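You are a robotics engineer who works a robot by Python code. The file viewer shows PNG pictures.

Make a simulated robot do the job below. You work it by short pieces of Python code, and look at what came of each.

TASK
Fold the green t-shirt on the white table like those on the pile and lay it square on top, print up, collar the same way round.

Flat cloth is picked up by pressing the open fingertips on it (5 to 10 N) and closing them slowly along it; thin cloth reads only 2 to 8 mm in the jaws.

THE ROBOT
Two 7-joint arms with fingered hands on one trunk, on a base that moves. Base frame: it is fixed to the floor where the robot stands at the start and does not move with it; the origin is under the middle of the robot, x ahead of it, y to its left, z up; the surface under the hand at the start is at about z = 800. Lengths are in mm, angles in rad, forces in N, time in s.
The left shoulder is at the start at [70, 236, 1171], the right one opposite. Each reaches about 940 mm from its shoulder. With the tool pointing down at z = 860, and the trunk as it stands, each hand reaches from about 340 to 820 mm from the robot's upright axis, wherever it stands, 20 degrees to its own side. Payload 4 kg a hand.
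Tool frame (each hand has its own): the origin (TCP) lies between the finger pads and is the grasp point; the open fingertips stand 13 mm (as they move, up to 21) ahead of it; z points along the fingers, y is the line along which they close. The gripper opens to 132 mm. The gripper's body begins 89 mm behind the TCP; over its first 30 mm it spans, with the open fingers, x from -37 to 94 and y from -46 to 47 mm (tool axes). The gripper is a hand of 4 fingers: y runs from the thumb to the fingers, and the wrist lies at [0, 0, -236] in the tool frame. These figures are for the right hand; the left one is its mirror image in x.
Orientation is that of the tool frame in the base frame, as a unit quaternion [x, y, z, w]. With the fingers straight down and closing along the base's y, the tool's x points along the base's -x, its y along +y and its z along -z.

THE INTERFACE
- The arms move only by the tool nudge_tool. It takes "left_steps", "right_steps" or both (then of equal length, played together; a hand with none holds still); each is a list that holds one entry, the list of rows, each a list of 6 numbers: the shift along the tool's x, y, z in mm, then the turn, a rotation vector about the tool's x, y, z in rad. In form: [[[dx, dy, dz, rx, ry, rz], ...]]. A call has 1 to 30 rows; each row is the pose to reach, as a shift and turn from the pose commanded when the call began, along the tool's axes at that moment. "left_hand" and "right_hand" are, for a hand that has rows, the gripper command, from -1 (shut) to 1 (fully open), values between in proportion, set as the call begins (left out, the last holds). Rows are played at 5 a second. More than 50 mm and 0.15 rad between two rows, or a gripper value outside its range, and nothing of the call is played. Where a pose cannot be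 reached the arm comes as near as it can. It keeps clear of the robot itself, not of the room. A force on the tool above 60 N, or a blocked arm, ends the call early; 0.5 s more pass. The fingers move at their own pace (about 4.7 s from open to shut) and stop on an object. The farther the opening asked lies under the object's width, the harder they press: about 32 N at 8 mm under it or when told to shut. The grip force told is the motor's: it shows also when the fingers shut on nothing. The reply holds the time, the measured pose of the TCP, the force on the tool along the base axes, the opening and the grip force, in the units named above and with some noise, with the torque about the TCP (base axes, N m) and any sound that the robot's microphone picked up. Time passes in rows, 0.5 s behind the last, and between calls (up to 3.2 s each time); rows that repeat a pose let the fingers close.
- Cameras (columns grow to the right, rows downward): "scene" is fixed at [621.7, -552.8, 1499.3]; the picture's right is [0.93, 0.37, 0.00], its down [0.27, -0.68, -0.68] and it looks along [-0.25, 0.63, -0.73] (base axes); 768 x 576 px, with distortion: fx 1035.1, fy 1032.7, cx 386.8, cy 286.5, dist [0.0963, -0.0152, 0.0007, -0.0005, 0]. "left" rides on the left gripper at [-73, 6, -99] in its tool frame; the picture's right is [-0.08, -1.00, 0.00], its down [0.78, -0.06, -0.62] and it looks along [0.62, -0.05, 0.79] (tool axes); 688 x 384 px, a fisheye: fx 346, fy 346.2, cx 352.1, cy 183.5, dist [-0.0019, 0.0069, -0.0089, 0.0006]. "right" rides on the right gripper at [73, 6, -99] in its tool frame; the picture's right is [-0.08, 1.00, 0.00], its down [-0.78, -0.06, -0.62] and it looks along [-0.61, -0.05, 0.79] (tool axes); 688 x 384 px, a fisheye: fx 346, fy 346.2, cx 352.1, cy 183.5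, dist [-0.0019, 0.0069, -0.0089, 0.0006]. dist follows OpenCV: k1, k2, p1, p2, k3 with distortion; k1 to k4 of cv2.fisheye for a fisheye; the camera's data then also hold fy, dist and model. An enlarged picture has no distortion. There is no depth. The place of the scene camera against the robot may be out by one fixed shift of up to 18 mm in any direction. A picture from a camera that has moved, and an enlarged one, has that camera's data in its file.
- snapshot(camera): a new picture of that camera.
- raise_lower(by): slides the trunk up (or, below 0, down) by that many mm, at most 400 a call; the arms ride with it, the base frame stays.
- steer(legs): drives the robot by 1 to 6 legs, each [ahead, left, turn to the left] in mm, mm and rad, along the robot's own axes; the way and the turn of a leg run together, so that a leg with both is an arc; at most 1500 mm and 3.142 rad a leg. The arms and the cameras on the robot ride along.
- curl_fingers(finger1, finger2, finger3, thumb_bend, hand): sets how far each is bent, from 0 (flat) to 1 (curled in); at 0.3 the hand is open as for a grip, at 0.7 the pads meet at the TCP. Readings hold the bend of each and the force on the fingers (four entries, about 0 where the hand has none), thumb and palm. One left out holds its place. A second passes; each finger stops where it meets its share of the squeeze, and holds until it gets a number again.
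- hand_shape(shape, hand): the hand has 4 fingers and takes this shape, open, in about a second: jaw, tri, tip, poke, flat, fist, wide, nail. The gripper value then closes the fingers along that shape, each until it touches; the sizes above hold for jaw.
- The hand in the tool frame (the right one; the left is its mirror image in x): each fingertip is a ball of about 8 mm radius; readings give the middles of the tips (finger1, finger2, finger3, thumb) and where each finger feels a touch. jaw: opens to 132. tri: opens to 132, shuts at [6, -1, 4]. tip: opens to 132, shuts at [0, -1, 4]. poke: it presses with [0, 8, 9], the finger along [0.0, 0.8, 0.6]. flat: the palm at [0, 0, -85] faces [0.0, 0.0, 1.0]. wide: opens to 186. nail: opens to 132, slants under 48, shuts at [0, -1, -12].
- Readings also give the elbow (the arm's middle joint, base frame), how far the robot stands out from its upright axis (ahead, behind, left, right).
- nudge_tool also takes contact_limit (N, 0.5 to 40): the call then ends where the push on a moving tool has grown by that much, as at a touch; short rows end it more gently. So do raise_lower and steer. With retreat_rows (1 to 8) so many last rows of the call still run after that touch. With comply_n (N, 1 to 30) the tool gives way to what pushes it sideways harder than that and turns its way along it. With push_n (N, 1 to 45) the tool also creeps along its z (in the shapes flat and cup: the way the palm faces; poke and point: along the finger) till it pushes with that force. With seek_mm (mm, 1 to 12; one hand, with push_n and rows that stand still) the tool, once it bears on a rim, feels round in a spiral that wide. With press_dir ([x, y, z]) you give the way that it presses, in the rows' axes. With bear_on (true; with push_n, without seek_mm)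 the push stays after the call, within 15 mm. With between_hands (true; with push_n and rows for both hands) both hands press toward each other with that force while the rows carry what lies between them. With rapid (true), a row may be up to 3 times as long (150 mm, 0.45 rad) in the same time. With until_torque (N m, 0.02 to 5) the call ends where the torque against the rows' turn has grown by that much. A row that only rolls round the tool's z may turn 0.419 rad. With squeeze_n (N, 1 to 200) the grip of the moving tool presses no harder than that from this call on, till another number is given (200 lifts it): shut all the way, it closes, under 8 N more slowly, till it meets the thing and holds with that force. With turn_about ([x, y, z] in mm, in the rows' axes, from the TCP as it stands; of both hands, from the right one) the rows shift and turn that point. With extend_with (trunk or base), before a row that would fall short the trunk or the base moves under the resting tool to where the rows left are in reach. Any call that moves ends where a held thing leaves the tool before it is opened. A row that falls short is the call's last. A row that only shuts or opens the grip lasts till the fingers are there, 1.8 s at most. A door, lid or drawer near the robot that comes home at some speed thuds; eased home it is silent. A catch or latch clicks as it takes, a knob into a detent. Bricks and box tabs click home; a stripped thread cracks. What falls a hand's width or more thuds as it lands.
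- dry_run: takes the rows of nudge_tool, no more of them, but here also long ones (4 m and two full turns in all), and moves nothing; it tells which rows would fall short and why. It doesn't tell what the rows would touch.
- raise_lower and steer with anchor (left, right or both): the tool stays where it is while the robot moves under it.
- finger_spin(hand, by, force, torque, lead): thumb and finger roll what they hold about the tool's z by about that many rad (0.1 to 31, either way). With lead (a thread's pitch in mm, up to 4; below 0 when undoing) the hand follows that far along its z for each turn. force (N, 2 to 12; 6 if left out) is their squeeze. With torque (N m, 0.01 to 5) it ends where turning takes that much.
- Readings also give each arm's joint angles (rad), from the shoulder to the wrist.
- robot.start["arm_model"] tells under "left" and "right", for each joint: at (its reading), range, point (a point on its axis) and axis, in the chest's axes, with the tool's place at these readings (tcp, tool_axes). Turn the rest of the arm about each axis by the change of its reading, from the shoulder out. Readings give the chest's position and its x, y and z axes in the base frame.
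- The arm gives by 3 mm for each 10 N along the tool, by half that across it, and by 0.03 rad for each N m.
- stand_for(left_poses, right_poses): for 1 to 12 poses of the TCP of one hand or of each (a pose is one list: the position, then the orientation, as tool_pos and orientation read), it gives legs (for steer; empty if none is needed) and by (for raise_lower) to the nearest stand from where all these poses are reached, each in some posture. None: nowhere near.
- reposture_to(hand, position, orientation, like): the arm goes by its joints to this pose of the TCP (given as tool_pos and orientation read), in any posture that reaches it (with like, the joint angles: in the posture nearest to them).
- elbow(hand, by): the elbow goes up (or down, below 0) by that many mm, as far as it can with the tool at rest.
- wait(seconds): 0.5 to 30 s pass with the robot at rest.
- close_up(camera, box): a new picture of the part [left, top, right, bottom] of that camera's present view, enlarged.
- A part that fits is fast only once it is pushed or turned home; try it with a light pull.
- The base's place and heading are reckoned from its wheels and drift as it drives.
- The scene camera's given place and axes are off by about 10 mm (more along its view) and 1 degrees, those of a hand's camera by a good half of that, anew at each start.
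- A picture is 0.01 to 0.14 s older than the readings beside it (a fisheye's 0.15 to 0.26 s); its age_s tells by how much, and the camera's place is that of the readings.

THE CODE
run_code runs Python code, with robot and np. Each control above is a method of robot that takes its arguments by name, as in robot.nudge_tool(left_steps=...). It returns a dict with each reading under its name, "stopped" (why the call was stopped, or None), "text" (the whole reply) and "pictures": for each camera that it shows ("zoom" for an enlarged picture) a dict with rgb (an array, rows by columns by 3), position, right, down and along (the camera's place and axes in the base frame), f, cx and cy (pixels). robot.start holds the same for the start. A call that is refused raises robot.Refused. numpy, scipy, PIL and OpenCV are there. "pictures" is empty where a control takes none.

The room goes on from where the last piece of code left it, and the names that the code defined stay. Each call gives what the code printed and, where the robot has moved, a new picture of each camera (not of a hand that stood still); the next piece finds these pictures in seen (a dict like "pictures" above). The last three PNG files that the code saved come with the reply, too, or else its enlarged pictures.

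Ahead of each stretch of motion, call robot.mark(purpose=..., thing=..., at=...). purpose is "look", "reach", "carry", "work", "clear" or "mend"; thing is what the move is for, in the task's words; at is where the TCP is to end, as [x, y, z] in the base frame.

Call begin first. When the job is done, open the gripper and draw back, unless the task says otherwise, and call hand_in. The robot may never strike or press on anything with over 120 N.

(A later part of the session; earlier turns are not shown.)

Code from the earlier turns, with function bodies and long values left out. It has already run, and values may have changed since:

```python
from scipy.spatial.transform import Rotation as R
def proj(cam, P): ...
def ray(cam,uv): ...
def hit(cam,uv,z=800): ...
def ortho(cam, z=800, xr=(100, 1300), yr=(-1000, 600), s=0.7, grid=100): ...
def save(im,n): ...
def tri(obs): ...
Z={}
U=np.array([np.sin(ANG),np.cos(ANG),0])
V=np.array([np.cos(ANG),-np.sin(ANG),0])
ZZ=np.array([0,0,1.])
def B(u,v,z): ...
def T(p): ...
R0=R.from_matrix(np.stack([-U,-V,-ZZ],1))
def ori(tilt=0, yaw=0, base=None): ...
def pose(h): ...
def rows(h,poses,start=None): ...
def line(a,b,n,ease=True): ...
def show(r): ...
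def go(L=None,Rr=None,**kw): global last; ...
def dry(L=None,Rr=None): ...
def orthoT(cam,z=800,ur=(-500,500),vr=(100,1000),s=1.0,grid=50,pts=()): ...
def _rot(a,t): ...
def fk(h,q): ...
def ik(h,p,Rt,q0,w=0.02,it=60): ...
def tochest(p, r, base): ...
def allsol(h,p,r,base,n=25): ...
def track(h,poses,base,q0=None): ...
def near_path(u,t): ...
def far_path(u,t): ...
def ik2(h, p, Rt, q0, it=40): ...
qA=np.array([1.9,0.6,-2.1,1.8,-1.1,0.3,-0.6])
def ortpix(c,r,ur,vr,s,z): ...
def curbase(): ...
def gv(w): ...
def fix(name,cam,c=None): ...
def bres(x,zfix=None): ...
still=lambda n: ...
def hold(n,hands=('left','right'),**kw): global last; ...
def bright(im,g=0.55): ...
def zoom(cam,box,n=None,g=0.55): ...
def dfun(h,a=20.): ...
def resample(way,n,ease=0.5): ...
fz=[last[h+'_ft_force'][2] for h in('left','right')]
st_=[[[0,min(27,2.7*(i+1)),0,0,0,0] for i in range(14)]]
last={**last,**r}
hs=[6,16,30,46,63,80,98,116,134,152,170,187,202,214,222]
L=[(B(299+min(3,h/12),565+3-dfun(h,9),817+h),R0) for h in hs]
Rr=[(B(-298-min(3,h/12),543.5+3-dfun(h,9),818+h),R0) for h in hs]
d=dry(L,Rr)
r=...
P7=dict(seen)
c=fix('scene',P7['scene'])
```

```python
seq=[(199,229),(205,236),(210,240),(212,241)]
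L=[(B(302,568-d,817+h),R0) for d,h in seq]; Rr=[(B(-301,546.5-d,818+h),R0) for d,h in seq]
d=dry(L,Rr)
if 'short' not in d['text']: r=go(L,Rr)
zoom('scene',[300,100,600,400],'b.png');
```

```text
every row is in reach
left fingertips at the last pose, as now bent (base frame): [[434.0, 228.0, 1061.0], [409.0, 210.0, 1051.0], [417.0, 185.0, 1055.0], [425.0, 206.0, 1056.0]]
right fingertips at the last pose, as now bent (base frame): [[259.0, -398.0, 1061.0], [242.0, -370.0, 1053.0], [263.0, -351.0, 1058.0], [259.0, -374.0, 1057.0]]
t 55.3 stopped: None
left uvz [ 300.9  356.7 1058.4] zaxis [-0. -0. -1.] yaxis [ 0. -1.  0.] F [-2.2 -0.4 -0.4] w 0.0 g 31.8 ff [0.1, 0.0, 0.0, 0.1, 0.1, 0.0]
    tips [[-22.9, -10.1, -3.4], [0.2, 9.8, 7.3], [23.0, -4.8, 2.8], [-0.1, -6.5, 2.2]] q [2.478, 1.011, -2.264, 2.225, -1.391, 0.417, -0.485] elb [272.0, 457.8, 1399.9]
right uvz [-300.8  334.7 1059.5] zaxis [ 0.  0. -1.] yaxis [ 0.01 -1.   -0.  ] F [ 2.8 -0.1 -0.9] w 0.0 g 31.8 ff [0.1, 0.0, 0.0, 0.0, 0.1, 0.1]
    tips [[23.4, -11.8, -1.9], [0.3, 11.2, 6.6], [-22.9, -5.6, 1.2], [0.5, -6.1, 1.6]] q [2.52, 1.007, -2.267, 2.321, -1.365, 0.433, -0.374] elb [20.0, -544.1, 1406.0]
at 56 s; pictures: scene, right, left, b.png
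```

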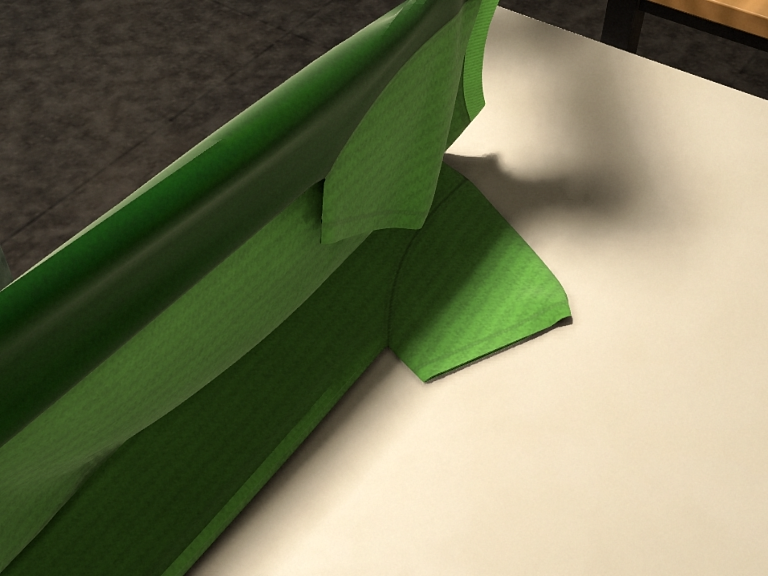

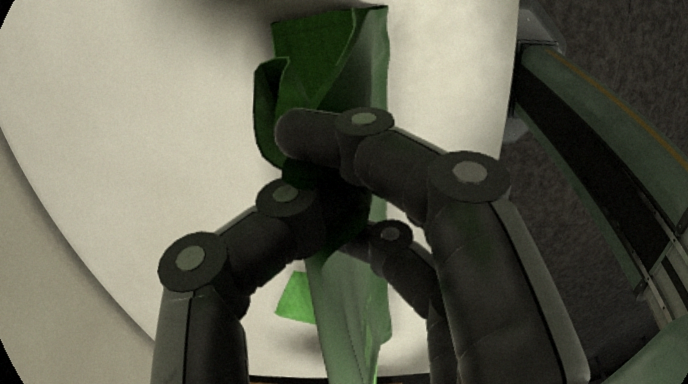

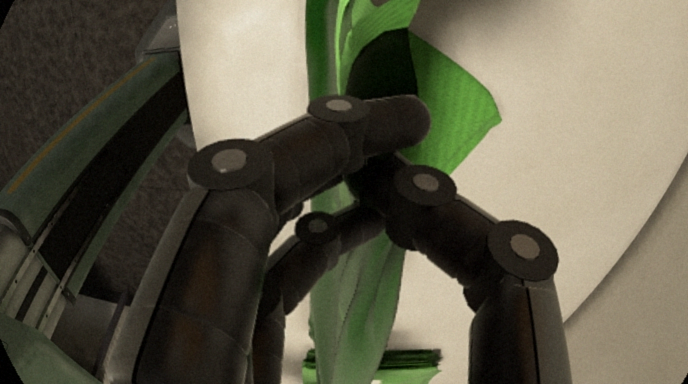

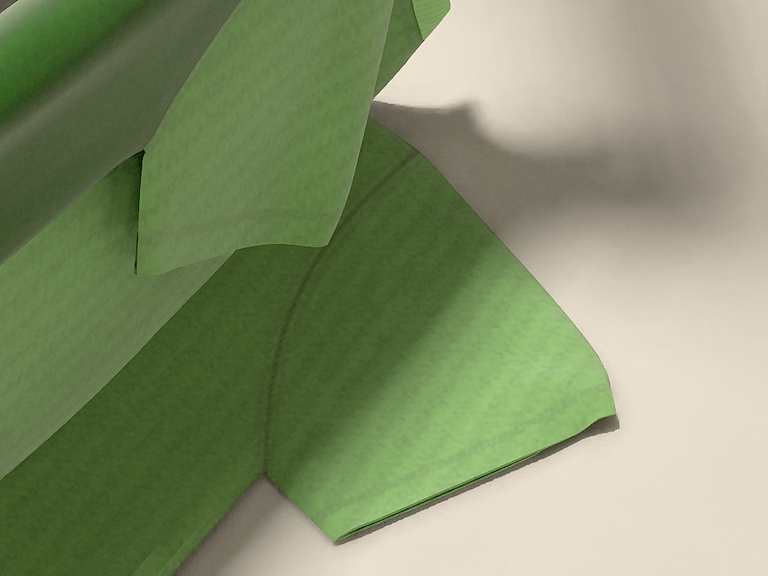

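```python
way=[(212,241,0),(211,207,0.02),(172,166,0.08),(128,122,0.14),(84,82,0.2),(40,50,0.25),(4,28,0.25),(-25,17,0.25)]
W=resample(way,23)
robot.mark(purpose='work',thing='green t-shirt, lay the far side and sleeve under the body',at=B(302,593,834).round().tolist())
L=[(B(301.5,568-d,817+h),ori(-t)) for d,h,t in W]; Rr=[(B(-301,546.5-d,818+h),ori(-t)) for d,h,t in W]
d=dry(L,Rr)
if 'short' not in d['text']: r=go(L,Rr)
```

```text
left hand would fall short: row 22, 23 (row 22: joint 3 at its end (1 is at the shoulder); short by 8.0 mm and 0.0 rad; another posture of the arm reaches the last pose; with extend_with the robot looks for a place from which the rows are in reach)
left fingertips at the last pose, as now bent (base frame): [[665.0, 173.0, 834.0], [638.0, 156.0, 830.0], [646.0, 131.0, 830.0], [655.0, 152.0, 830.0]]
right fingertips at the last pose, as now bent (base frame): [[488.0, -454.0, 832.0], [470.0, -426.0, 830.0], [492.0, -407.0, 831.0], [487.0, -430.0, 830.0]]
at 56 s; pictures: scene
```

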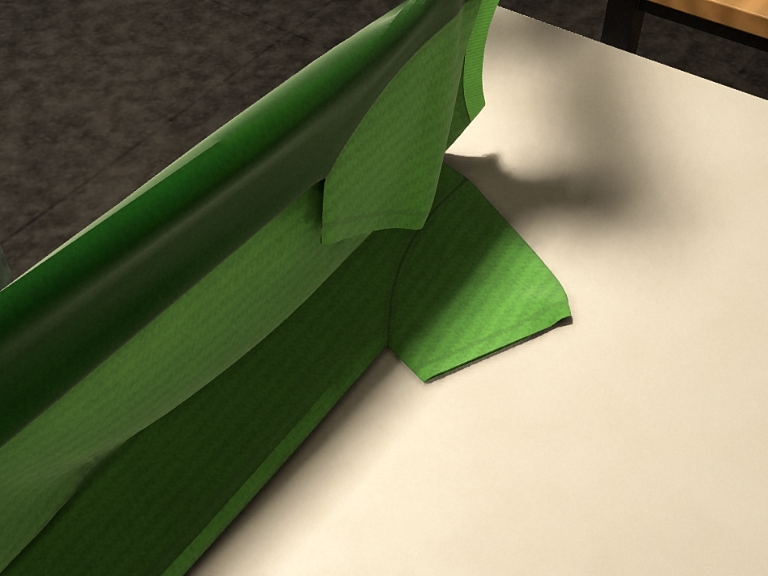

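```python
L=[(B(301.5,568-d,817+h),ori(-t*0.55)) for d,h,t in W]; Rr=[(B(-301,546.5-d,818+h),ori(-t*0.55)) for d,h,t in W]
d=dry(L,Rr)
if 'short' not in d['text']: r=go(L,Rr)
```

```text
every row is in reach
left fingertips at the last pose, as now bent (base frame): [[665.0, 173.0, 836.0], [638.0, 156.0, 828.0], [647.0, 130.0, 831.0], [655.0, 152.0, 831.0]]
right fingertips at the last pose, as now bent (base frame): [[488.0, -454.0, 834.0], [470.0, -426.0, 829.0], [492.0, -407.0, 832.0], [487.0, -430.0, 831.0]]
t 61.1 stopped: None
left uvz [303.5 594.5 833.9] zaxis [ 0.   -0.14 -0.99] yaxis [ 0.   -0.99  0.14] F [-2.1 -1.2  0.1] w 0.0 g 32.2 ff [0.1, 0.1, 0.0, 0.1, 0.1, 0.1]
    tips [[-22.9, -10.1, -3.4], [0.0, 11.0, 7.0], [23.0, -4.8, 2.8], [-0.1, -6.5, 2.2]] q [1.62, 0.314, -2.332, 0.77, -1.164, 0.613, -1.054] elb [415.1, 221.0, 1245.1]
right uvz [-300.3  571.2  833.3] zaxis [ 0.   -0.14 -0.99] yaxis [-0.   -0.99  0.14] F [ 2.2  0.1 -0.9] w 0.0 g 31.9 ff [0.1, 0.1, 0.0, 0.1, 0.0, 0.1]
    tips [[23.3, -12.4, -3.2], [0.3, 11.2, 6.6], [-22.9, -5.6, 1.2], [0.5, -6.1, 1.6]] q [1.642, 0.394, -2.231, 0.96, -1.187, 0.487, -0.977] elb [249.0, -424.9, 1255.0]
at 61 s; pictures: scene, right, left
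```

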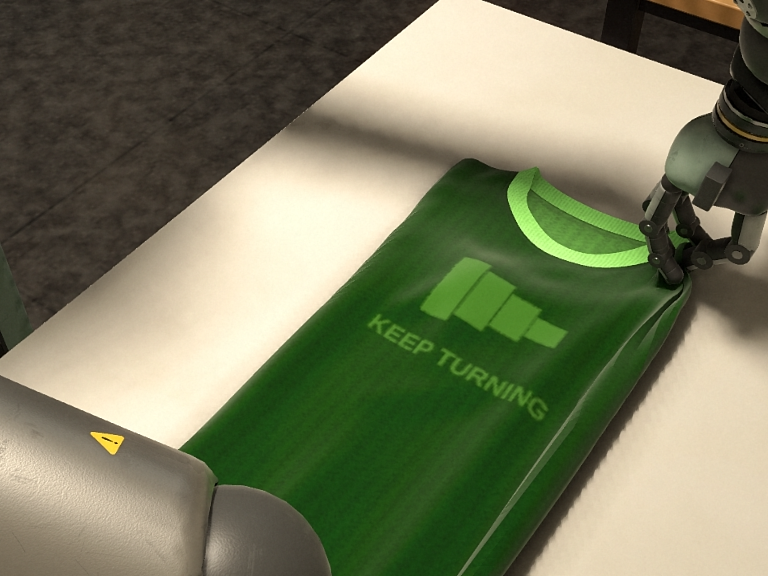

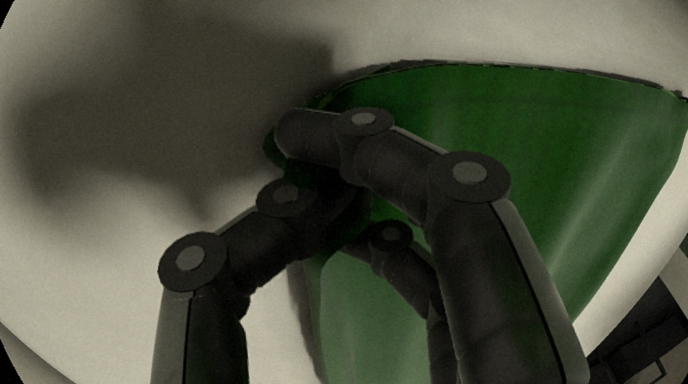

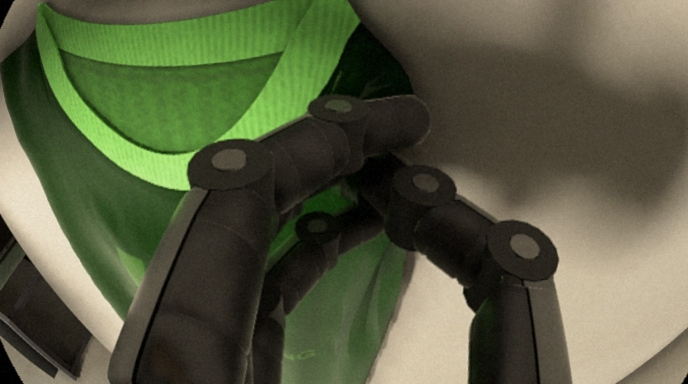

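```python
robot.mark(purpose='clear',thing='green t-shirt, far fold',at=B(300,605,895).round().tolist())
seq=[(2,0),(5,0),(9,0),(13,0),(17,1),(21,2),(24,4),(26,9),(26,18),(24,32),(19,48),(11,62)]
tl=lambda i:-0.137*max(0,1-(i+1)/10)
L=[(B(301,594+d,833+h),ori(tl(i))) for i,(d,h) in enumerate(seq)]; Rr=[(B(-299.5,571.5+d,833+h),ori(tl(i))) for i,(d,h) in enumerate(seq)]
d=dry(L,Rr)
if 'short' not in d['text']: r=go(L,Rr,left_hand=gv(56),right_hand=gv(56))
```

```text
every row is in reach
left fingertips at the last pose, as now bent (base frame): [[674.0, 169.0, 898.0], [648.0, 151.0, 888.0], [657.0, 125.0, 892.0], [665.0, 147.0, 893.0]]
right fingertips at the last pose, as now bent (base frame): [[499.0, -456.0, 898.0], [482.0, -428.0, 889.0], [503.0, -409.0, 894.0], [499.0, -432.0, 893.0]]
t 64.4 stopped: None
left uvz [301.2 603.5 895.8] zaxis [ 0. -0. -1.] yaxis [-0. -1.  0.] F [-0.1 -0.4 -0.2] w 55.8 g 0.2 ff [0.0, 0.0, 0.1, 0.0, 0.0, 0.0]
    tips [[-23.5, 35.8, 5.4], [0.5, 36.9, 4.6], [22.9, 36.2, 5.2], [-0.5, -37.8, 4.6]] q [1.747, 0.49, -2.149, 1.056, -1.204, 0.372, -0.977] elb [408.1, 278.9, 1289.9]
right uvz [-300.4  582.1  895.8] zaxis [ 0.  0. -1.] yaxis [ 0. -1. -0.] F [ 0.   0.1 -0.6] w 55.5 g 0.1 ff [0.0, 0.0, 0.0, 0.0, 0.1, 0.0]
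    tips [[23.3, 36.7, 4.5], [-0.7, 35.8, 5.6], [-22.8, 36.2, 5.3], [0.1, -38.4, 4.2]] q [1.778, 0.541, -2.142, 1.222, -1.185, 0.318, -0.873] elb [215.9, -464.0, 1298.1]
at 64 s; pictures: scene, right, left
```

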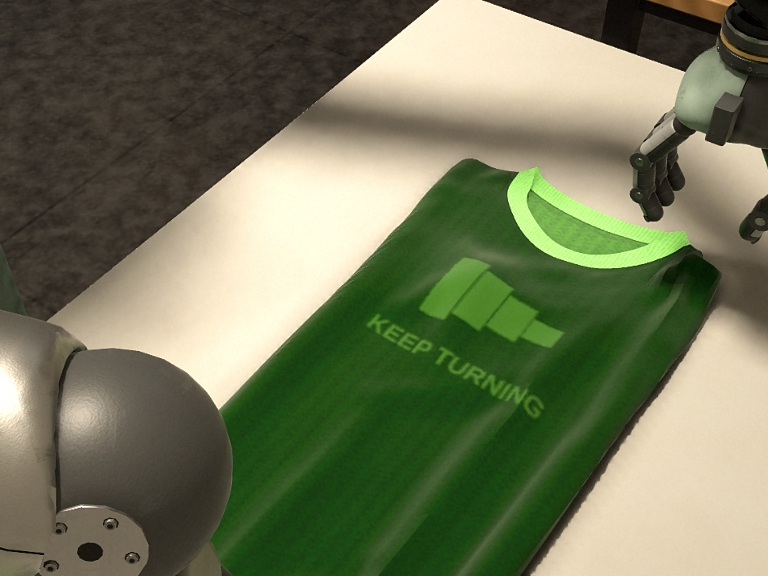

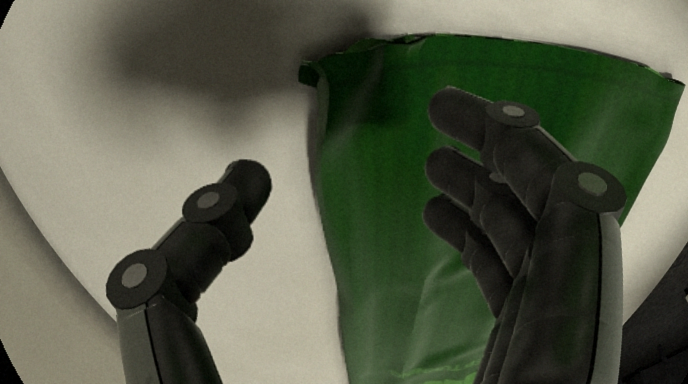

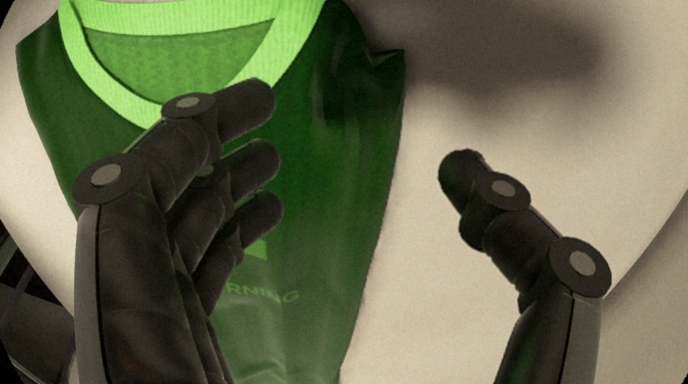

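```python
P8=dict(seen)
save(orthoT(fix('left',P8['left']),z=815,ur=(-50,450),vr=(280,700),s=1.6),'a.png')
save(orthoT(fix('right',P8['right']),z=812,ur=(-420,100),vr=(280,700),s=1.6),'b.png')
save(orthoT(fix('scene',P8['scene']),z=815,ur=(-250,450),vr=(280,700),s=1.5),'c.png')
```

```text
at 64 s; pictures: a.png, b.png, c.png
```

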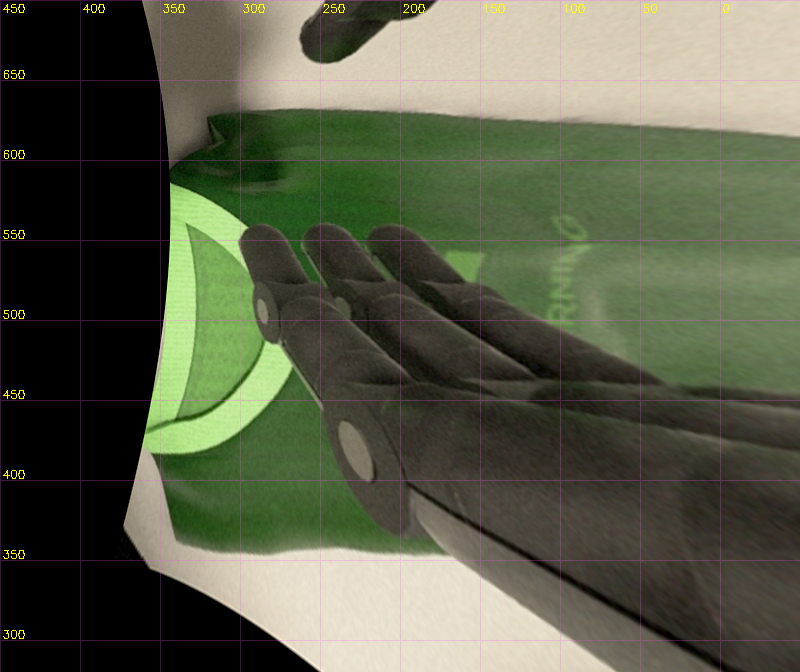

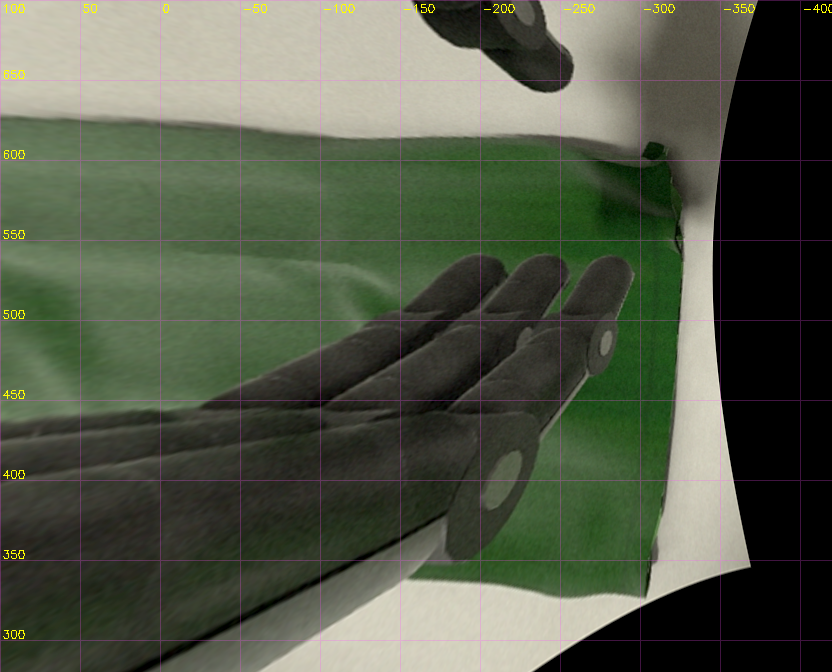

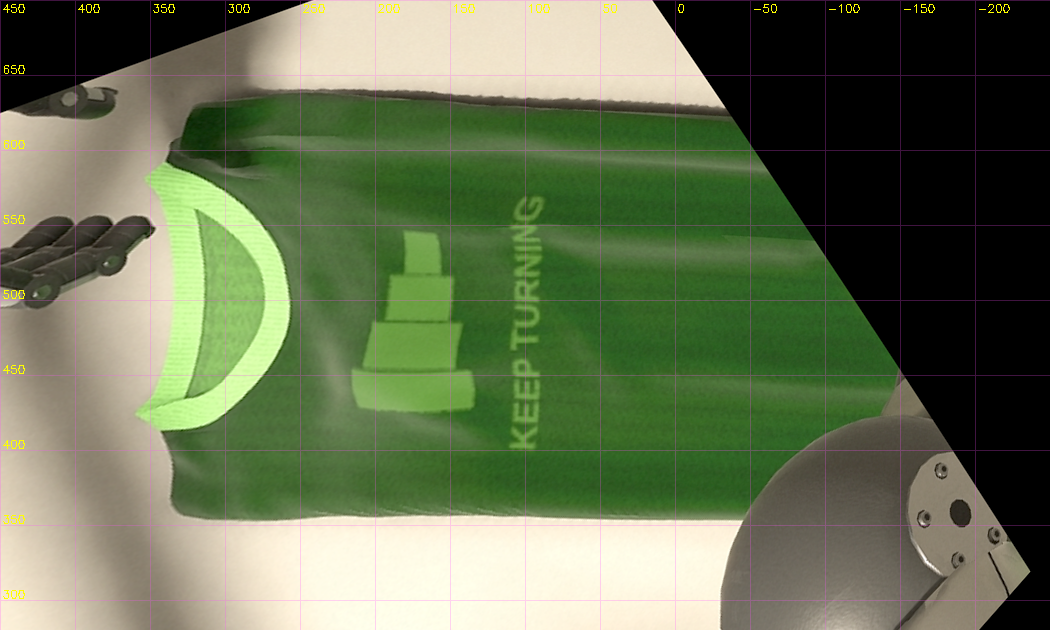

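```python
cr5=fix('right',Z['r5']); cr1=fix('right',Z['r1']); cl1=fix('left',Z['l1'])
for (c,r_),uv in[((248,165),(508,613)),((452,161),(358,592))]:
    p=ortpix(c,r_,(-850,-300),(200,750),1.4,850)
    q,e=tri([(cr5,proj(Z['r5'],p)),(cr1,uv)]); print('pile collar tip',T(q).round(),e)
print('pile near-left corner top',[T(hit(cl1,(432,437),z)).round() for z in(835,842,850)],'near edge',[T(hit(cl1,(686,514),z)).round() for z in(835,842,850)],'bottom corner',T(hit(cl1,(366,358),808)).round())
save(orthoT(cr5,z=846,ur=(-800,-350),vr=(250,700),s=1.6),'a.png')
YAW=np.radians(87.7)
def pair(cu,cv,z,yaw,half=107,tilt=0):
    rot=R.from_rotvec(ZZ*yaw); o=ori(tilt,yaw); c=B(cu,cv,z)
    return (c+rot.apply(U*half),o),(c-rot.apply(U*half),o)
l,r_=pair(0,488,821,YAW); print(T(l[0]),T(r_[0]))
def marg(poses,base):
    s=''
    for h,(p,o) in zip(('left','right'),poses):
        pc,Rc=tochest(p,o,base); q0=qA.copy(); q,e,mg,el,j=ik2(h,pc,Rc,q0,80)
        s+=' | %s e%3.0f m%.2f/%d q7 %.2f'%(h[0],e,mg,j,q[6])
    return s
b=curbase()
print('pinch',marg(pair(0,488,821,YAW),b))
for cz in(1330,1380,1430):
    bb=(b[0],b[1],b[2],cz); print(cz)
    print(' up  ',marg(pair(0,488,1150,YAW),bb)); print(' mid ',marg(pair(0,488,1205,YAW/2),bb)); print(' turn',marg(pair(0,488,1205,0),bb))
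    for v,z,t in[(680,1190,.25),(680,1150,.25),(500,1000,.25),(311,880,.25),(290,880,.2),(290,950,0)]: print(' ',v,z,marg(pair(0,v,z,0,tilt=t),bb))
```

```text
pile collar tip [-479.  633.  842.] [0.7416354782744795, 0.7416354782744825]
pile collar tip [-625.  634.  844.] [0.3801353481463527, 0.38013534814628874]
pile near-left corner top [array([-464.,  272.,  835.]), array([-448.,  276.,  842.]), array([-429.,  281.,  850.])] near edge [array([-697.,  265.,  835.]), array([-675.,  270.,  842.]), array([-650.,  275.,  850.])] bottom corner [-416.  294.  808.]
[  4.2941018  381.08619972 821.        ] [ -4.2941018  594.91380028 821.        ]
pinch  | l e  0 m0.44/3 q7 1.59 | r e  0 m0.15/2 q7 -2.14
1330
 up    | l e  0 m0.49/3 q7 1.72 | r e  0 m0.18/2 q7 -2.05
 mid   | l e  0 m0.41/3 q7 0.72 | r e  0 m0.25/3 q7 -1.24
 turn  | l e  0 m0.32/3 q7 -0.31 | r e  0 m0.33/3 q7 -0.27
  680 1190  | l e  0 m0.29/3 q7 -0.70 | r e  0 m0.29/3 q7 -0.68
  680 1150  | l e  0 m0.33/5 q7 -0.66 | r e  0 m0.32/5 q7 -0.64
  500 1000  | l e  0 m0.42/5 q7 -0.17 | r e  0 m0.43/5 q7 -0.13
  311 880  | l e  0 m0.25/4 q7 0.24 | r e  0 m0.27/4 q7 0.30
  290 880  | l e  0 m0.22/4 q7 0.27 | r e  0 m0.24/4 q7 0.33
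  290 950  | l e  0 m0.20/4 q7 0.21 | r e  0 m0.22/4 q7 0.25
1380
 up    | l e  0 m0.49/3 q7 1.73 | r e  0 m0.21/2 q7 -2.03
 mid   | l e  0 m0.42/3 q7 0.75 | r e  0 m0.30/3 q7 -1.19
 turn  | l e  0 m0.35/3 q7 -0.27 | r e  0 m0.36/3 q7 -0.24
  680 1190  | l e  0 m0.33/5 q7 -0.66 | r e  0 m0.33/5 q7 -0.64
  680 1150  | l e  0 m0.36/5 q7 -0.65 | r e  0 m0.36/5 q7 -0.62
  500 1000  | l e  0 m0.44/5 q7 -0.22 | r e  0 m0.44/5 q7 -0.18
  311 880  | l e  0 m0.37/4 q7 0.08 | r e  0 m0.37/5 q7 0.15
  290 880  | l e  0 m0.34/4 q7 0.12 | r e  0 m0.37/4 q7 0.18
  290 950  | l e  0 m0.29/4 q7 0.13 | r e  0 m0.31/4 q7 0.18
1430
 up    | l e  0 m0.47/3 q7 1.72 | r e  0 m0.23/2 q7 -2.02
 mid   | l e  0 m0.42/3 q7 0.76 | r e  0 m0.33/3 q7 -1.17
 turn  | l e  0 m0.37/3 q7 -0.25 | r e  0 m0.38/3 q7 -0.22
  680 1190  | l e  0 m0.36/5 q7 -0.65 | r e  0 m0.36/5 q7 -0.62
  680 1150  | l e  0 m0.39/5 q7 -0.65 | r e  0 m0.38/5 q7 -0.63
  500 1000  | l e  0 m0.46/5 q7 -0.29 | r e  0 m0.46/5 q7 -0.25
  311 880  | l e  0 m0.45/5 q7 -0.13 | r e  0 m0.43/5 q7 -0.05
  290 880  | l e  0 m0.43/5 q7 -0.08 | r e  0 m0.41/5 q7 -0.01
  290 950  | l e  0 m0.39/4 q7 0.03 | r e  0 m0.41/5 q7 0.08
at 64 s; pictures: a.png
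```

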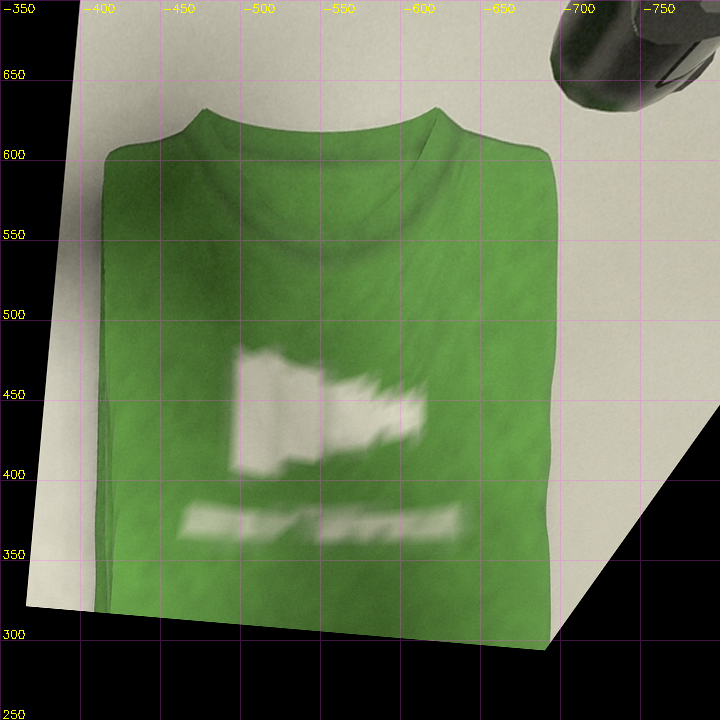

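```python
l,r_=pair(0,488,875,YAW)
robot.mark(purpose='reach',thing='green t-shirt, both edges at the cross fold line',at=B(4,381,821).round().tolist())
L=line(pose('left'),l,14); Rr=line(pose('right'),r_,14)
d=dry(L,Rr)
if 'short' not in d['text']: r=go(L,Rr,left_hand=gv(64),right_hand=gv(64))
```

```text
every row is in reach
left fingertips at the last pose, as now bent (base frame): [[341.0, -116.0, 869.0], [363.0, -122.0, 869.0], [385.0, -129.0, 869.0], [383.0, -51.0, 870.0]]
right fingertips at the last pose, as now bent (base frame): [[588.0, -187.0, 869.0], [566.0, -181.0, 869.0], [544.0, -174.0, 869.0], [586.0, -109.0, 870.0]]
t 68.3 stopped: None
left uvz [  3.8 382.5 874.4] zaxis [ 0.  0. -1.] yaxis [-1.   -0.04 -0.  ] F [-0.1 -0.3  0.1] w 63.0 g 0.0 ff [0.0, 0.0, 0.0, 0.0, 0.0, 0.0]
    tips [[-22.6, 40.2, 5.0], [-0.2, 39.4, 5.4], [22.3, 39.3, 4.9], [0.0, -41.0, 4.3]] q [1.695, 0.206, -1.906, 1.855, -1.243, 0.024, 1.593] elb [411.0, 177.1, 1281.1]
right uvz [ -4.  594.5 873.7] zaxis [-0. -0. -1.] yaxis [-1.   -0.04  0.  ] F [ 0.3 -0.4 -0.4] w 63.0 g 0.0 ff [0.0, 0.1, 0.0, 0.0, 0.0, 0.0]
    tips [[22.4, 40.2, 4.6], [0.0, 40.0, 5.3], [-22.0, 38.2, 4.6], [-0.1, -41.7, 3.4]] q [1.688, -0.175, -2.251, 0.794, -1.108, 0.559, -2.039] elb [302.0, -238.0, 1268.1]
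at 68 s; pictures: scene, right, left
```

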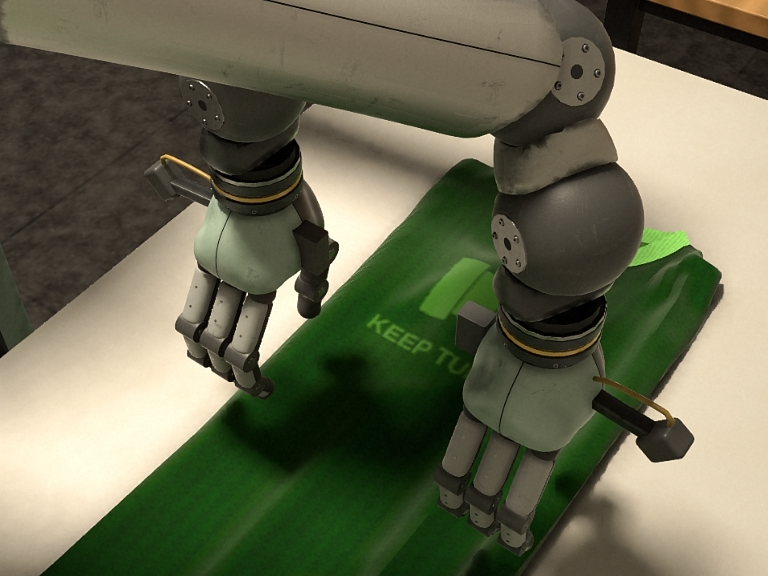

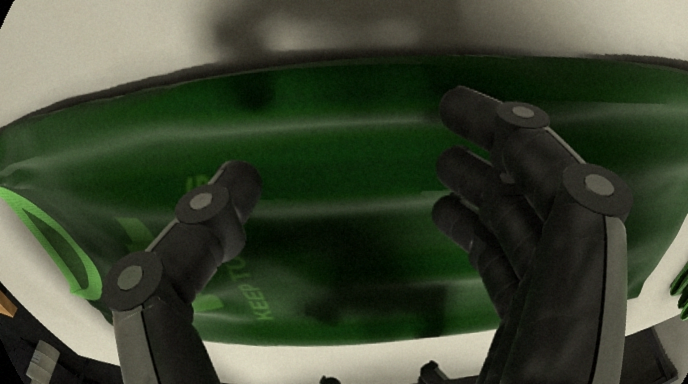

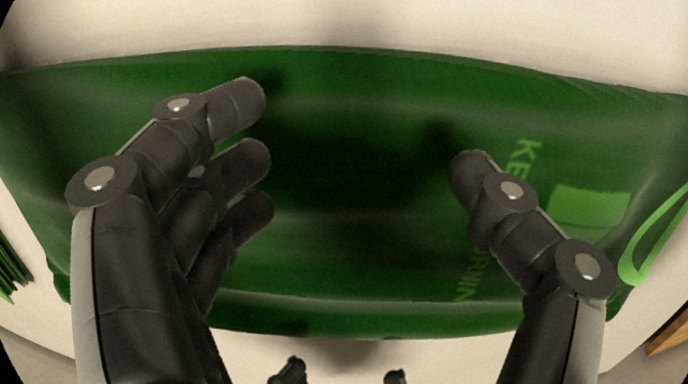

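```python
P9=dict(seen)
pts=[(44,381),(-36,360),(-35,383),(-34,406),(37,593),(-43,619),(-44,596),(-45,573)]
save(orthoT(fix('left',P9['left']),z=812,ur=(-360,400),vr=(300,680),s=1.3,pts=pts),'a.png')
save(orthoT(fix('right',P9['right']),z=812,ur=(-360,400),vr=(300,680),s=1.3,pts=pts),'b.png')
l,r_=pair(0,488,815,YAW); dry([l],[r_]);
```

```text
every row is in reach
left fingertips at the last pose, as now bent (base frame): [[338.0, -119.0, 810.0], [360.0, -125.0, 810.0], [382.0, -132.0, 810.0], [382.0, -48.0, 810.0]]
right fingertips at the last pose, as now bent (base frame): [[587.0, -191.0, 810.0], [565.0, -185.0, 810.0], [543.0, -178.0, 810.0], [588.0, -107.0, 811.0]]
at 68 s; pictures: scene, a.png, b.png
```

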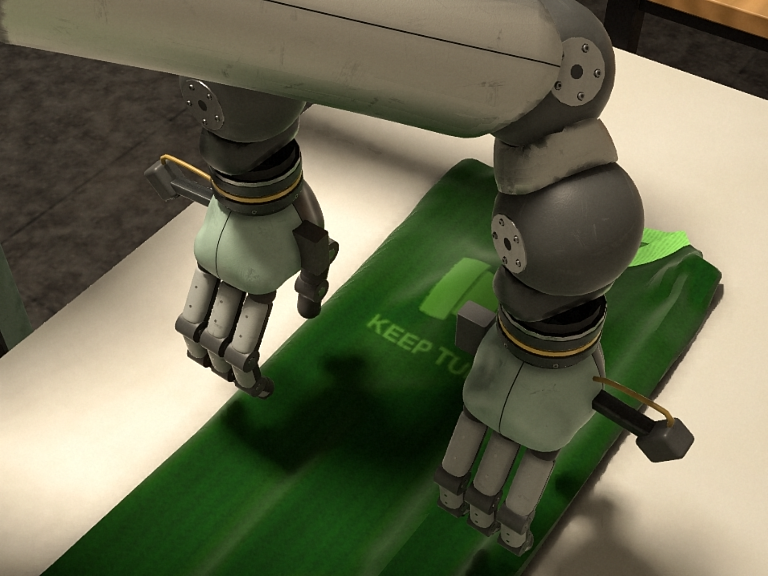

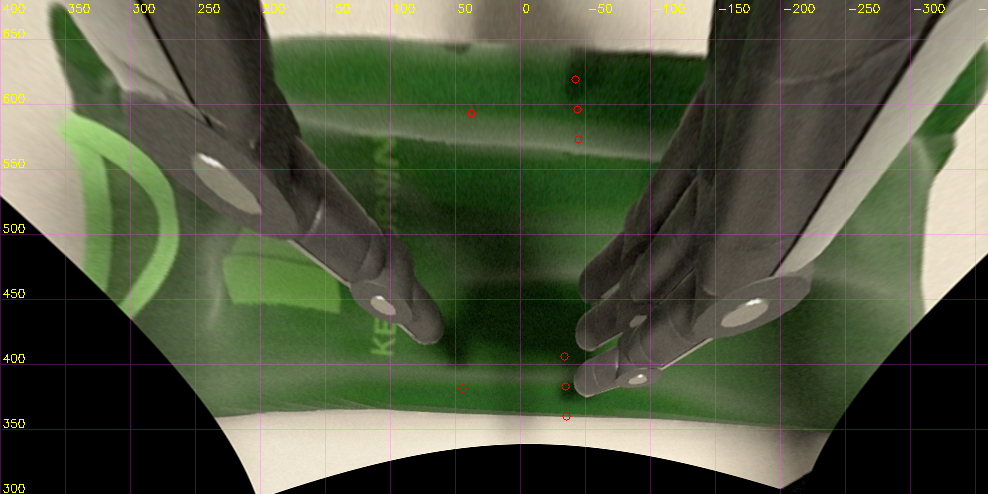

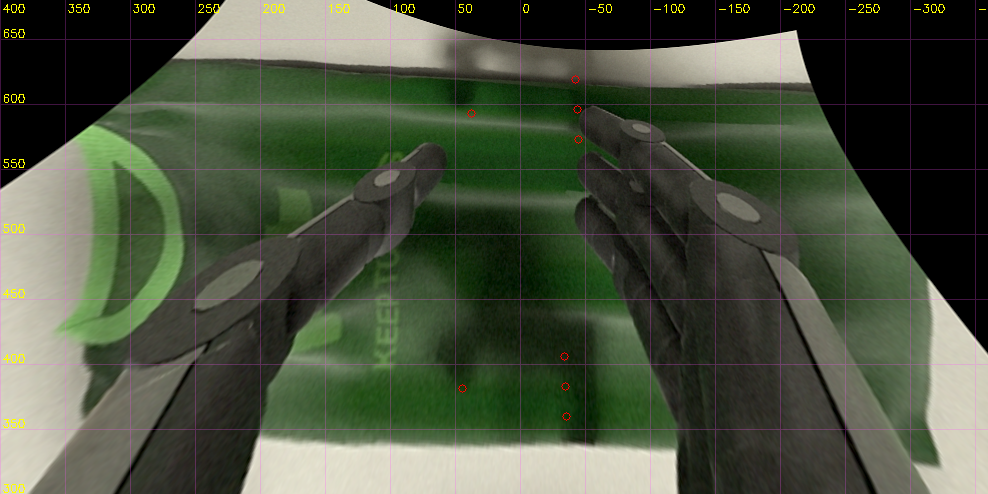

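```python
l,r_=pair(0,489,832,YAW,half=97)
L=line(pose('left'),l,4); Rr=line(pose('right'),r_,4)
d=dry(L,Rr)
if 'short' not in d['text']:
    r=go(L,Rr)
    r=hold(8,push_n=8)
    fz=[last[h+'_ft_force'][2] for h in('left','right')]
    if min(fz)<5.5: r=hold(4,push_n=8)
    r=hold(15,push_n=8,left_hand=-1,right_hand=-1)
```

```text
every row is in reach
left fingertips at the last pose, as now bent (base frame): [[349.0, -122.0, 827.0], [371.0, -128.0, 827.0], [393.0, -135.0, 827.0], [393.0, -50.0, 827.0]]
right fingertips at the last pose, as now bent (base frame): [[579.0, -189.0, 827.0], [557.0, -182.0, 827.0], [535.0, -175.0, 827.0], [579.0, -104.0, 828.0]]
t 69.6 stopped: None
left uvz [  3.7 392.4 831.7] zaxis [-0.01  0.   -1.  ] yaxis [-1.   -0.03  0.01] F [-0.4 -0.3  0. ] w 63.0 g 0.1 ff [0.1, 0.1, 0.1, 0.0, 0.0, 0.1]
    tips [[-22.6, 40.2, 5.0], [-0.2, 39.4, 5.4], [22.3, 39.3, 4.9], [0.0, -41.0, 4.3]] q [1.614, 0.188, -1.957, 1.765, -1.187, -0.033, 1.527] elb [411.8, 170.8, 1253.0]
right uvz [ -3.9 585.7 831.5] zaxis [-0. -0. -1.] yaxis [-1.   -0.04  0.  ] F [ 0.4 -0.5 -0.1] w 63.0 g 0.0 ff [0.1, 0.0, 0.0, 0.0, 0.1, 0.0]
    tips [[22.4, 40.2, 4.6], [0.0, 40.0, 5.3], [-22.0, 38.2, 4.6], [-0.1, -41.7, 3.4]] q [1.592, -0.169, -2.211, 0.764, -1.105, 0.464, -2.063] elb [302.9, -238.9, 1238.9]
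t 71.8 stopped: None
left uvz [  3.3 391.7 817.6] zaxis [-0.01  0.   -1.  ] yaxis [-1.   -0.03  0.01] F [ 1.  -1.2  9.8] w 63.2 g 0.0 ff [0.0, 0.1, 0.0, 0.0, 0.0, 0.0]
    tips [[-22.6, 40.2, 5.0], [0.2, 38.8, 5.3], [23.3, 39.1, 4.9], [-0.3, -42.1, 3.7]] q [1.585, 0.183, -1.972, 1.738, -1.168, -0.054, 1.51] elb [412.2, 169.9, 1242.9]
right uvz [ -3.9 586.  819.3] zaxis [-0.01  0.   -1.  ] yaxis [-1.   -0.04  0.01] F [0.2 1.1 8. ] w 63.5 g 0.1 ff [0.0, 0.1, 0.0, 0.1, 0.1, 0.0]
    tips [[22.4, 40.2, 4.6], [0.0, 40.0, 5.3], [-23.1, 39.8, 5.4], [-0.1, -41.7, 3.4]] q [1.562, -0.192, -2.239, 0.717, -1.089, 0.471, -2.068] elb [301.9, -230.9, 1227.9]
t 78.5 stopped: None
left uvz [  2.9 392.5 817.5] zaxis [-0.01  0.   -1.  ] yaxis [-1.   -0.03  0.01] F [-0.3 -0.2  8. ] w 6.2 g 31.5 ff [0.0, 0.1, 0.0, 0.0, 0.0, 0.0]
    tips [[-23.0, 3.4, 4.5], [-0.3, 5.2, 4.0], [23.0, 1.8, 3.3], [0.0, -17.3, 3.9]] q [1.585, 0.182, -1.97, 1.737, -1.171, -0.054, 1.508] elb [411.9, 169.1, 1242.9]
right uvz [ -4.3 586.1 819.1] zaxis [-0.  0. -1.] yaxis [-1.   -0.04  0.  ] F [-0.1 -0.6  8. ] w 5.2 g 32.2 ff [0.1, 0.1, 0.1, 0.1, 0.0, 0.0]
    tips [[22.2, -0.7, 3.4], [0.3, 7.8, 5.0], [-23.4, 0.1, 4.7], [0.1, -15.7, 2.1]] q [1.564, -0.188, -2.238, 0.721, -1.087, 0.471, -2.07] elb [302.0, -232.1, 1227.9]
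at 79 s; pictures: scene, right, left
```

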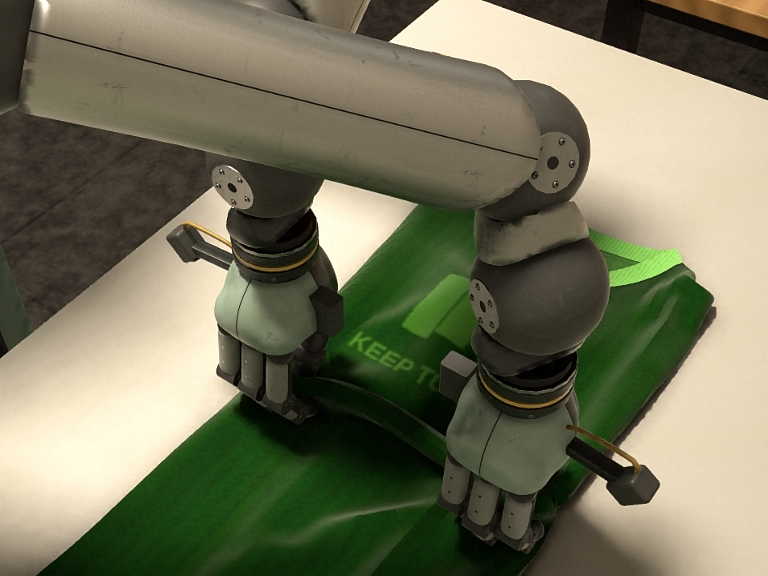

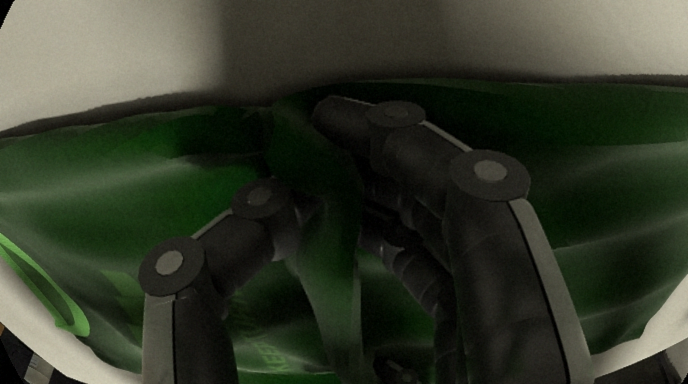

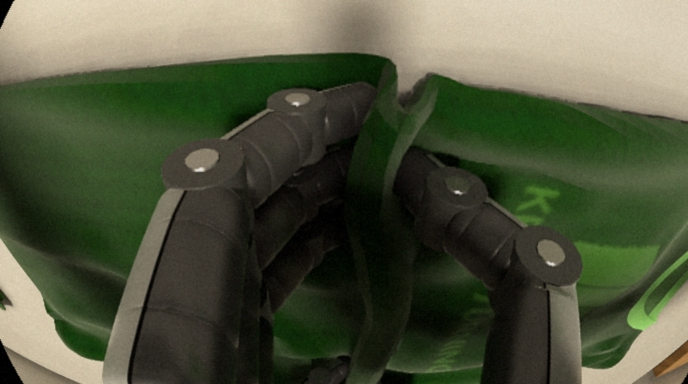

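```python
robot.mark(purpose='work',thing='green t-shirt, lift the cross fold line so that both halves hang',at=B(4,389,1200).round().tolist())
hs=[6,16,30,48,68,90,112,134,152,165]
pp=[pair(0,489,818+h,YAW,half=97+min(3,h/15)) for h in hs]
L=[p[0] for p in pp]; Rr=[p[1] for p in pp]
d=dry(L,Rr)
if 'short' not in d['text']: r=go(L,Rr)
```

```text
every row is in reach
left fingertips at the last pose, as now bent (base frame): [[356.0, -85.0, 974.0], [377.0, -93.0, 974.0], [400.0, -97.0, 975.0], [384.0, -71.0, 976.0]]
right fingertips at the last pose, as now bent (base frame): [[593.0, -150.0, 975.0], [568.0, -152.0, 974.0], [548.0, -139.0, 975.0], [575.0, -129.0, 977.0]]
t 81.1 stopped: None
left uvz [  4.7 389.4 979.6] zaxis [ 0.01 -0.   -1.  ] yaxis [-1.   -0.04 -0.01] F [-0.2  0.4 -0.5] w 6.0 g 32.0 ff [0.1, 0.0, 0.0, 0.0, 0.0, 0.1]
    tips [[-23.0, 3.4, 4.5], [-0.3, 5.2, 4.0], [23.0, 1.8, 3.3], [0.0, -17.3, 3.9]] q [1.958, 0.22, -1.874, 1.911, -1.25, 0.283, 1.637] elb [391.9, 185.8, 1371.0]
right uvz [ -4.3 588.4 979.4] zaxis [-0.  0. -1.] yaxis [-1.   -0.04  0.  ] F [ 0.1 -0.9 -0.7] w 4.5 g 32.1 ff [0.0, 0.1, 0.0, 0.1, 0.0, 0.0]
    tips [[22.8, -2.2, 3.4], [-0.1, 8.9, 5.3], [-23.2, -0.4, 3.1], [-0.1, -15.1, 2.2]] q [1.864, -0.129, -2.131, 0.885, -1.281, 0.593, -2.084] elb [292.9, -249.1, 1332.0]
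at 81 s; pictures: scene, right, left
```

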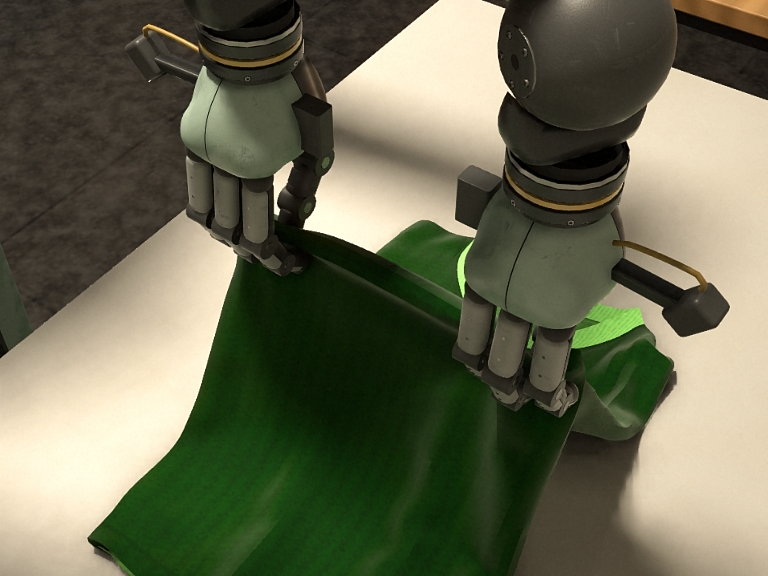

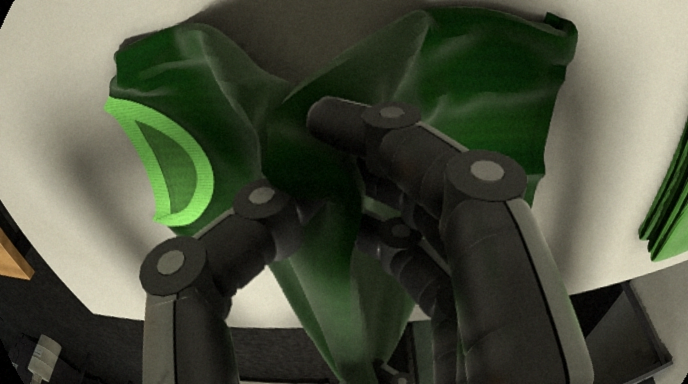

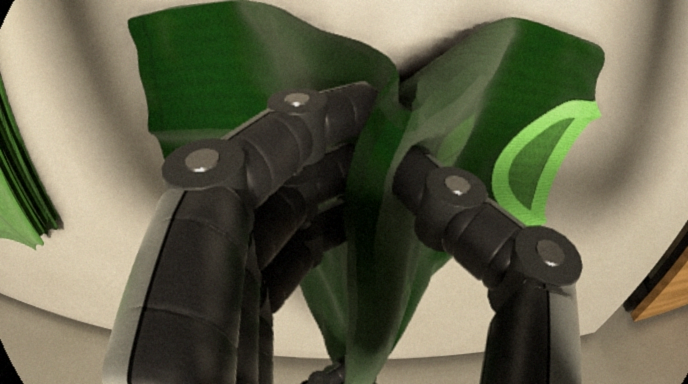

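```python
r=robot.raise_lower(by=165); last={**last,**r}; show(r)
z0=(last['left_tool_pos'][2]+last['right_tool_pos'][2])/2
robot.mark(purpose='carry',thing='green t-shirt, to the pile',at=B(-454,560,1205).round().tolist())
n=20; pp=[]
for i in range(1,n+1):
    tz=min(1,i/6); tz=tz*(2-tz); ty=max(0,(i-2)/(n-2)); ty=0.3*ty+0.7*ty*ty*(3-2*ty)
    pp.append(pair(-10*ty,489+20*ty,z0+(1207-z0)*tz,YAW*(1-ty),half=100+min(2,i/2)))
L=[p[0] for p in pp]; Rr=[p[1] for p in pp]
d=dry(L,Rr)
if 'short' not in d['text']: r=go(L,Rr)
```

```text
t 84.2 stopped: None
left uvz [   4.6  389.7 1143.1] zaxis [ 0. -0. -1.] yaxis [-1.   -0.04 -0.  ] F [-0.3  0.2 -0.4] w 6.0 g 32.0 ff [0.1, 0.0, 0.0, 0.0, 0.1, 0.1]
    tips [[-23.0, 3.4, 4.5], [-0.3, 5.2, 4.0], [23.0, 1.8, 3.3], [0.0, -17.3, 3.9]] q [1.953, 0.222, -1.876, 1.913, -1.246, 0.278, 1.639] elb [393.1, 187.0, 1535.9]
right uvz [  -4.3  589.6 1142.7] zaxis [-0.  0. -1.] yaxis [-1.   -0.04  0.  ] F [-0.2 -1.5 -1. ] w 4.5 g 31.9 ff [0.1, 0.0, 0.0, 0.0, 0.1, 0.1]
    tips [[22.8, -2.2, 3.4], [-0.1, 8.9, 5.3], [-23.2, -0.4, 3.1], [-0.1, -15.1, 2.2]] q [1.861, -0.129, -2.131, 0.883, -1.278, 0.59, -2.082] elb [293.1, -249.1, 1497.0]
every row is in reach
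left fingertips at the last pose, as now bent (base frame): [[518.0, -9.0, 1203.0], [510.0, -31.0, 1203.0], [508.0, -54.0, 1204.0], [533.0, -36.0, 1205.0]]
right fingertips at the last pose, as now bent (base frame): [[464.0, -253.0, 1205.0], [458.0, -227.0, 1203.0], [472.0, -207.0, 1205.0], [481.0, -233.0, 1206.0]]
t 89.4 stopped: None
left uvz [  91.8  508.3 1209. ] zaxis [ 0. -0. -1.] yaxis [-0. -1.  0.] F [-0.8 -0.1 -0.6] w 5.8 g 31.6 ff [0.0, 0.0, 0.0, 0.0, 0.0, 0.0]
    tips [[-23.1, 1.9, 4.6], [-0.5, 6.1, 5.6], [23.0, 1.8, 3.3], [0.3, -15.5, 1.7]] q [2.194, 0.265, -2.194, 1.613, -1.11, 0.576, -0.278] elb [362.9, 214.0, 1601.0]
right uvz [-112.   508.1 1207.8] zaxis [-0. -0. -1.] yaxis [-0. -1.  0.] F [ 0.9 -0.2 -1.2] w 4.0 g 32.1 ff [0.0, 0.0, 0.0, 0.0, 0.0, 0.1]
    tips [[23.1, -3.9, 2.4], [-0.4, 10.3, 5.8], [-23.6, -0.9, 2.7], [-0.5, -12.6, 1.4]] q [2.101, 0.321, -2.051, 1.585, -1.267, 0.497, -0.356] elb [225.0, -390.9, 1575.0]
at 90 s; pictures: scene, right, left
```

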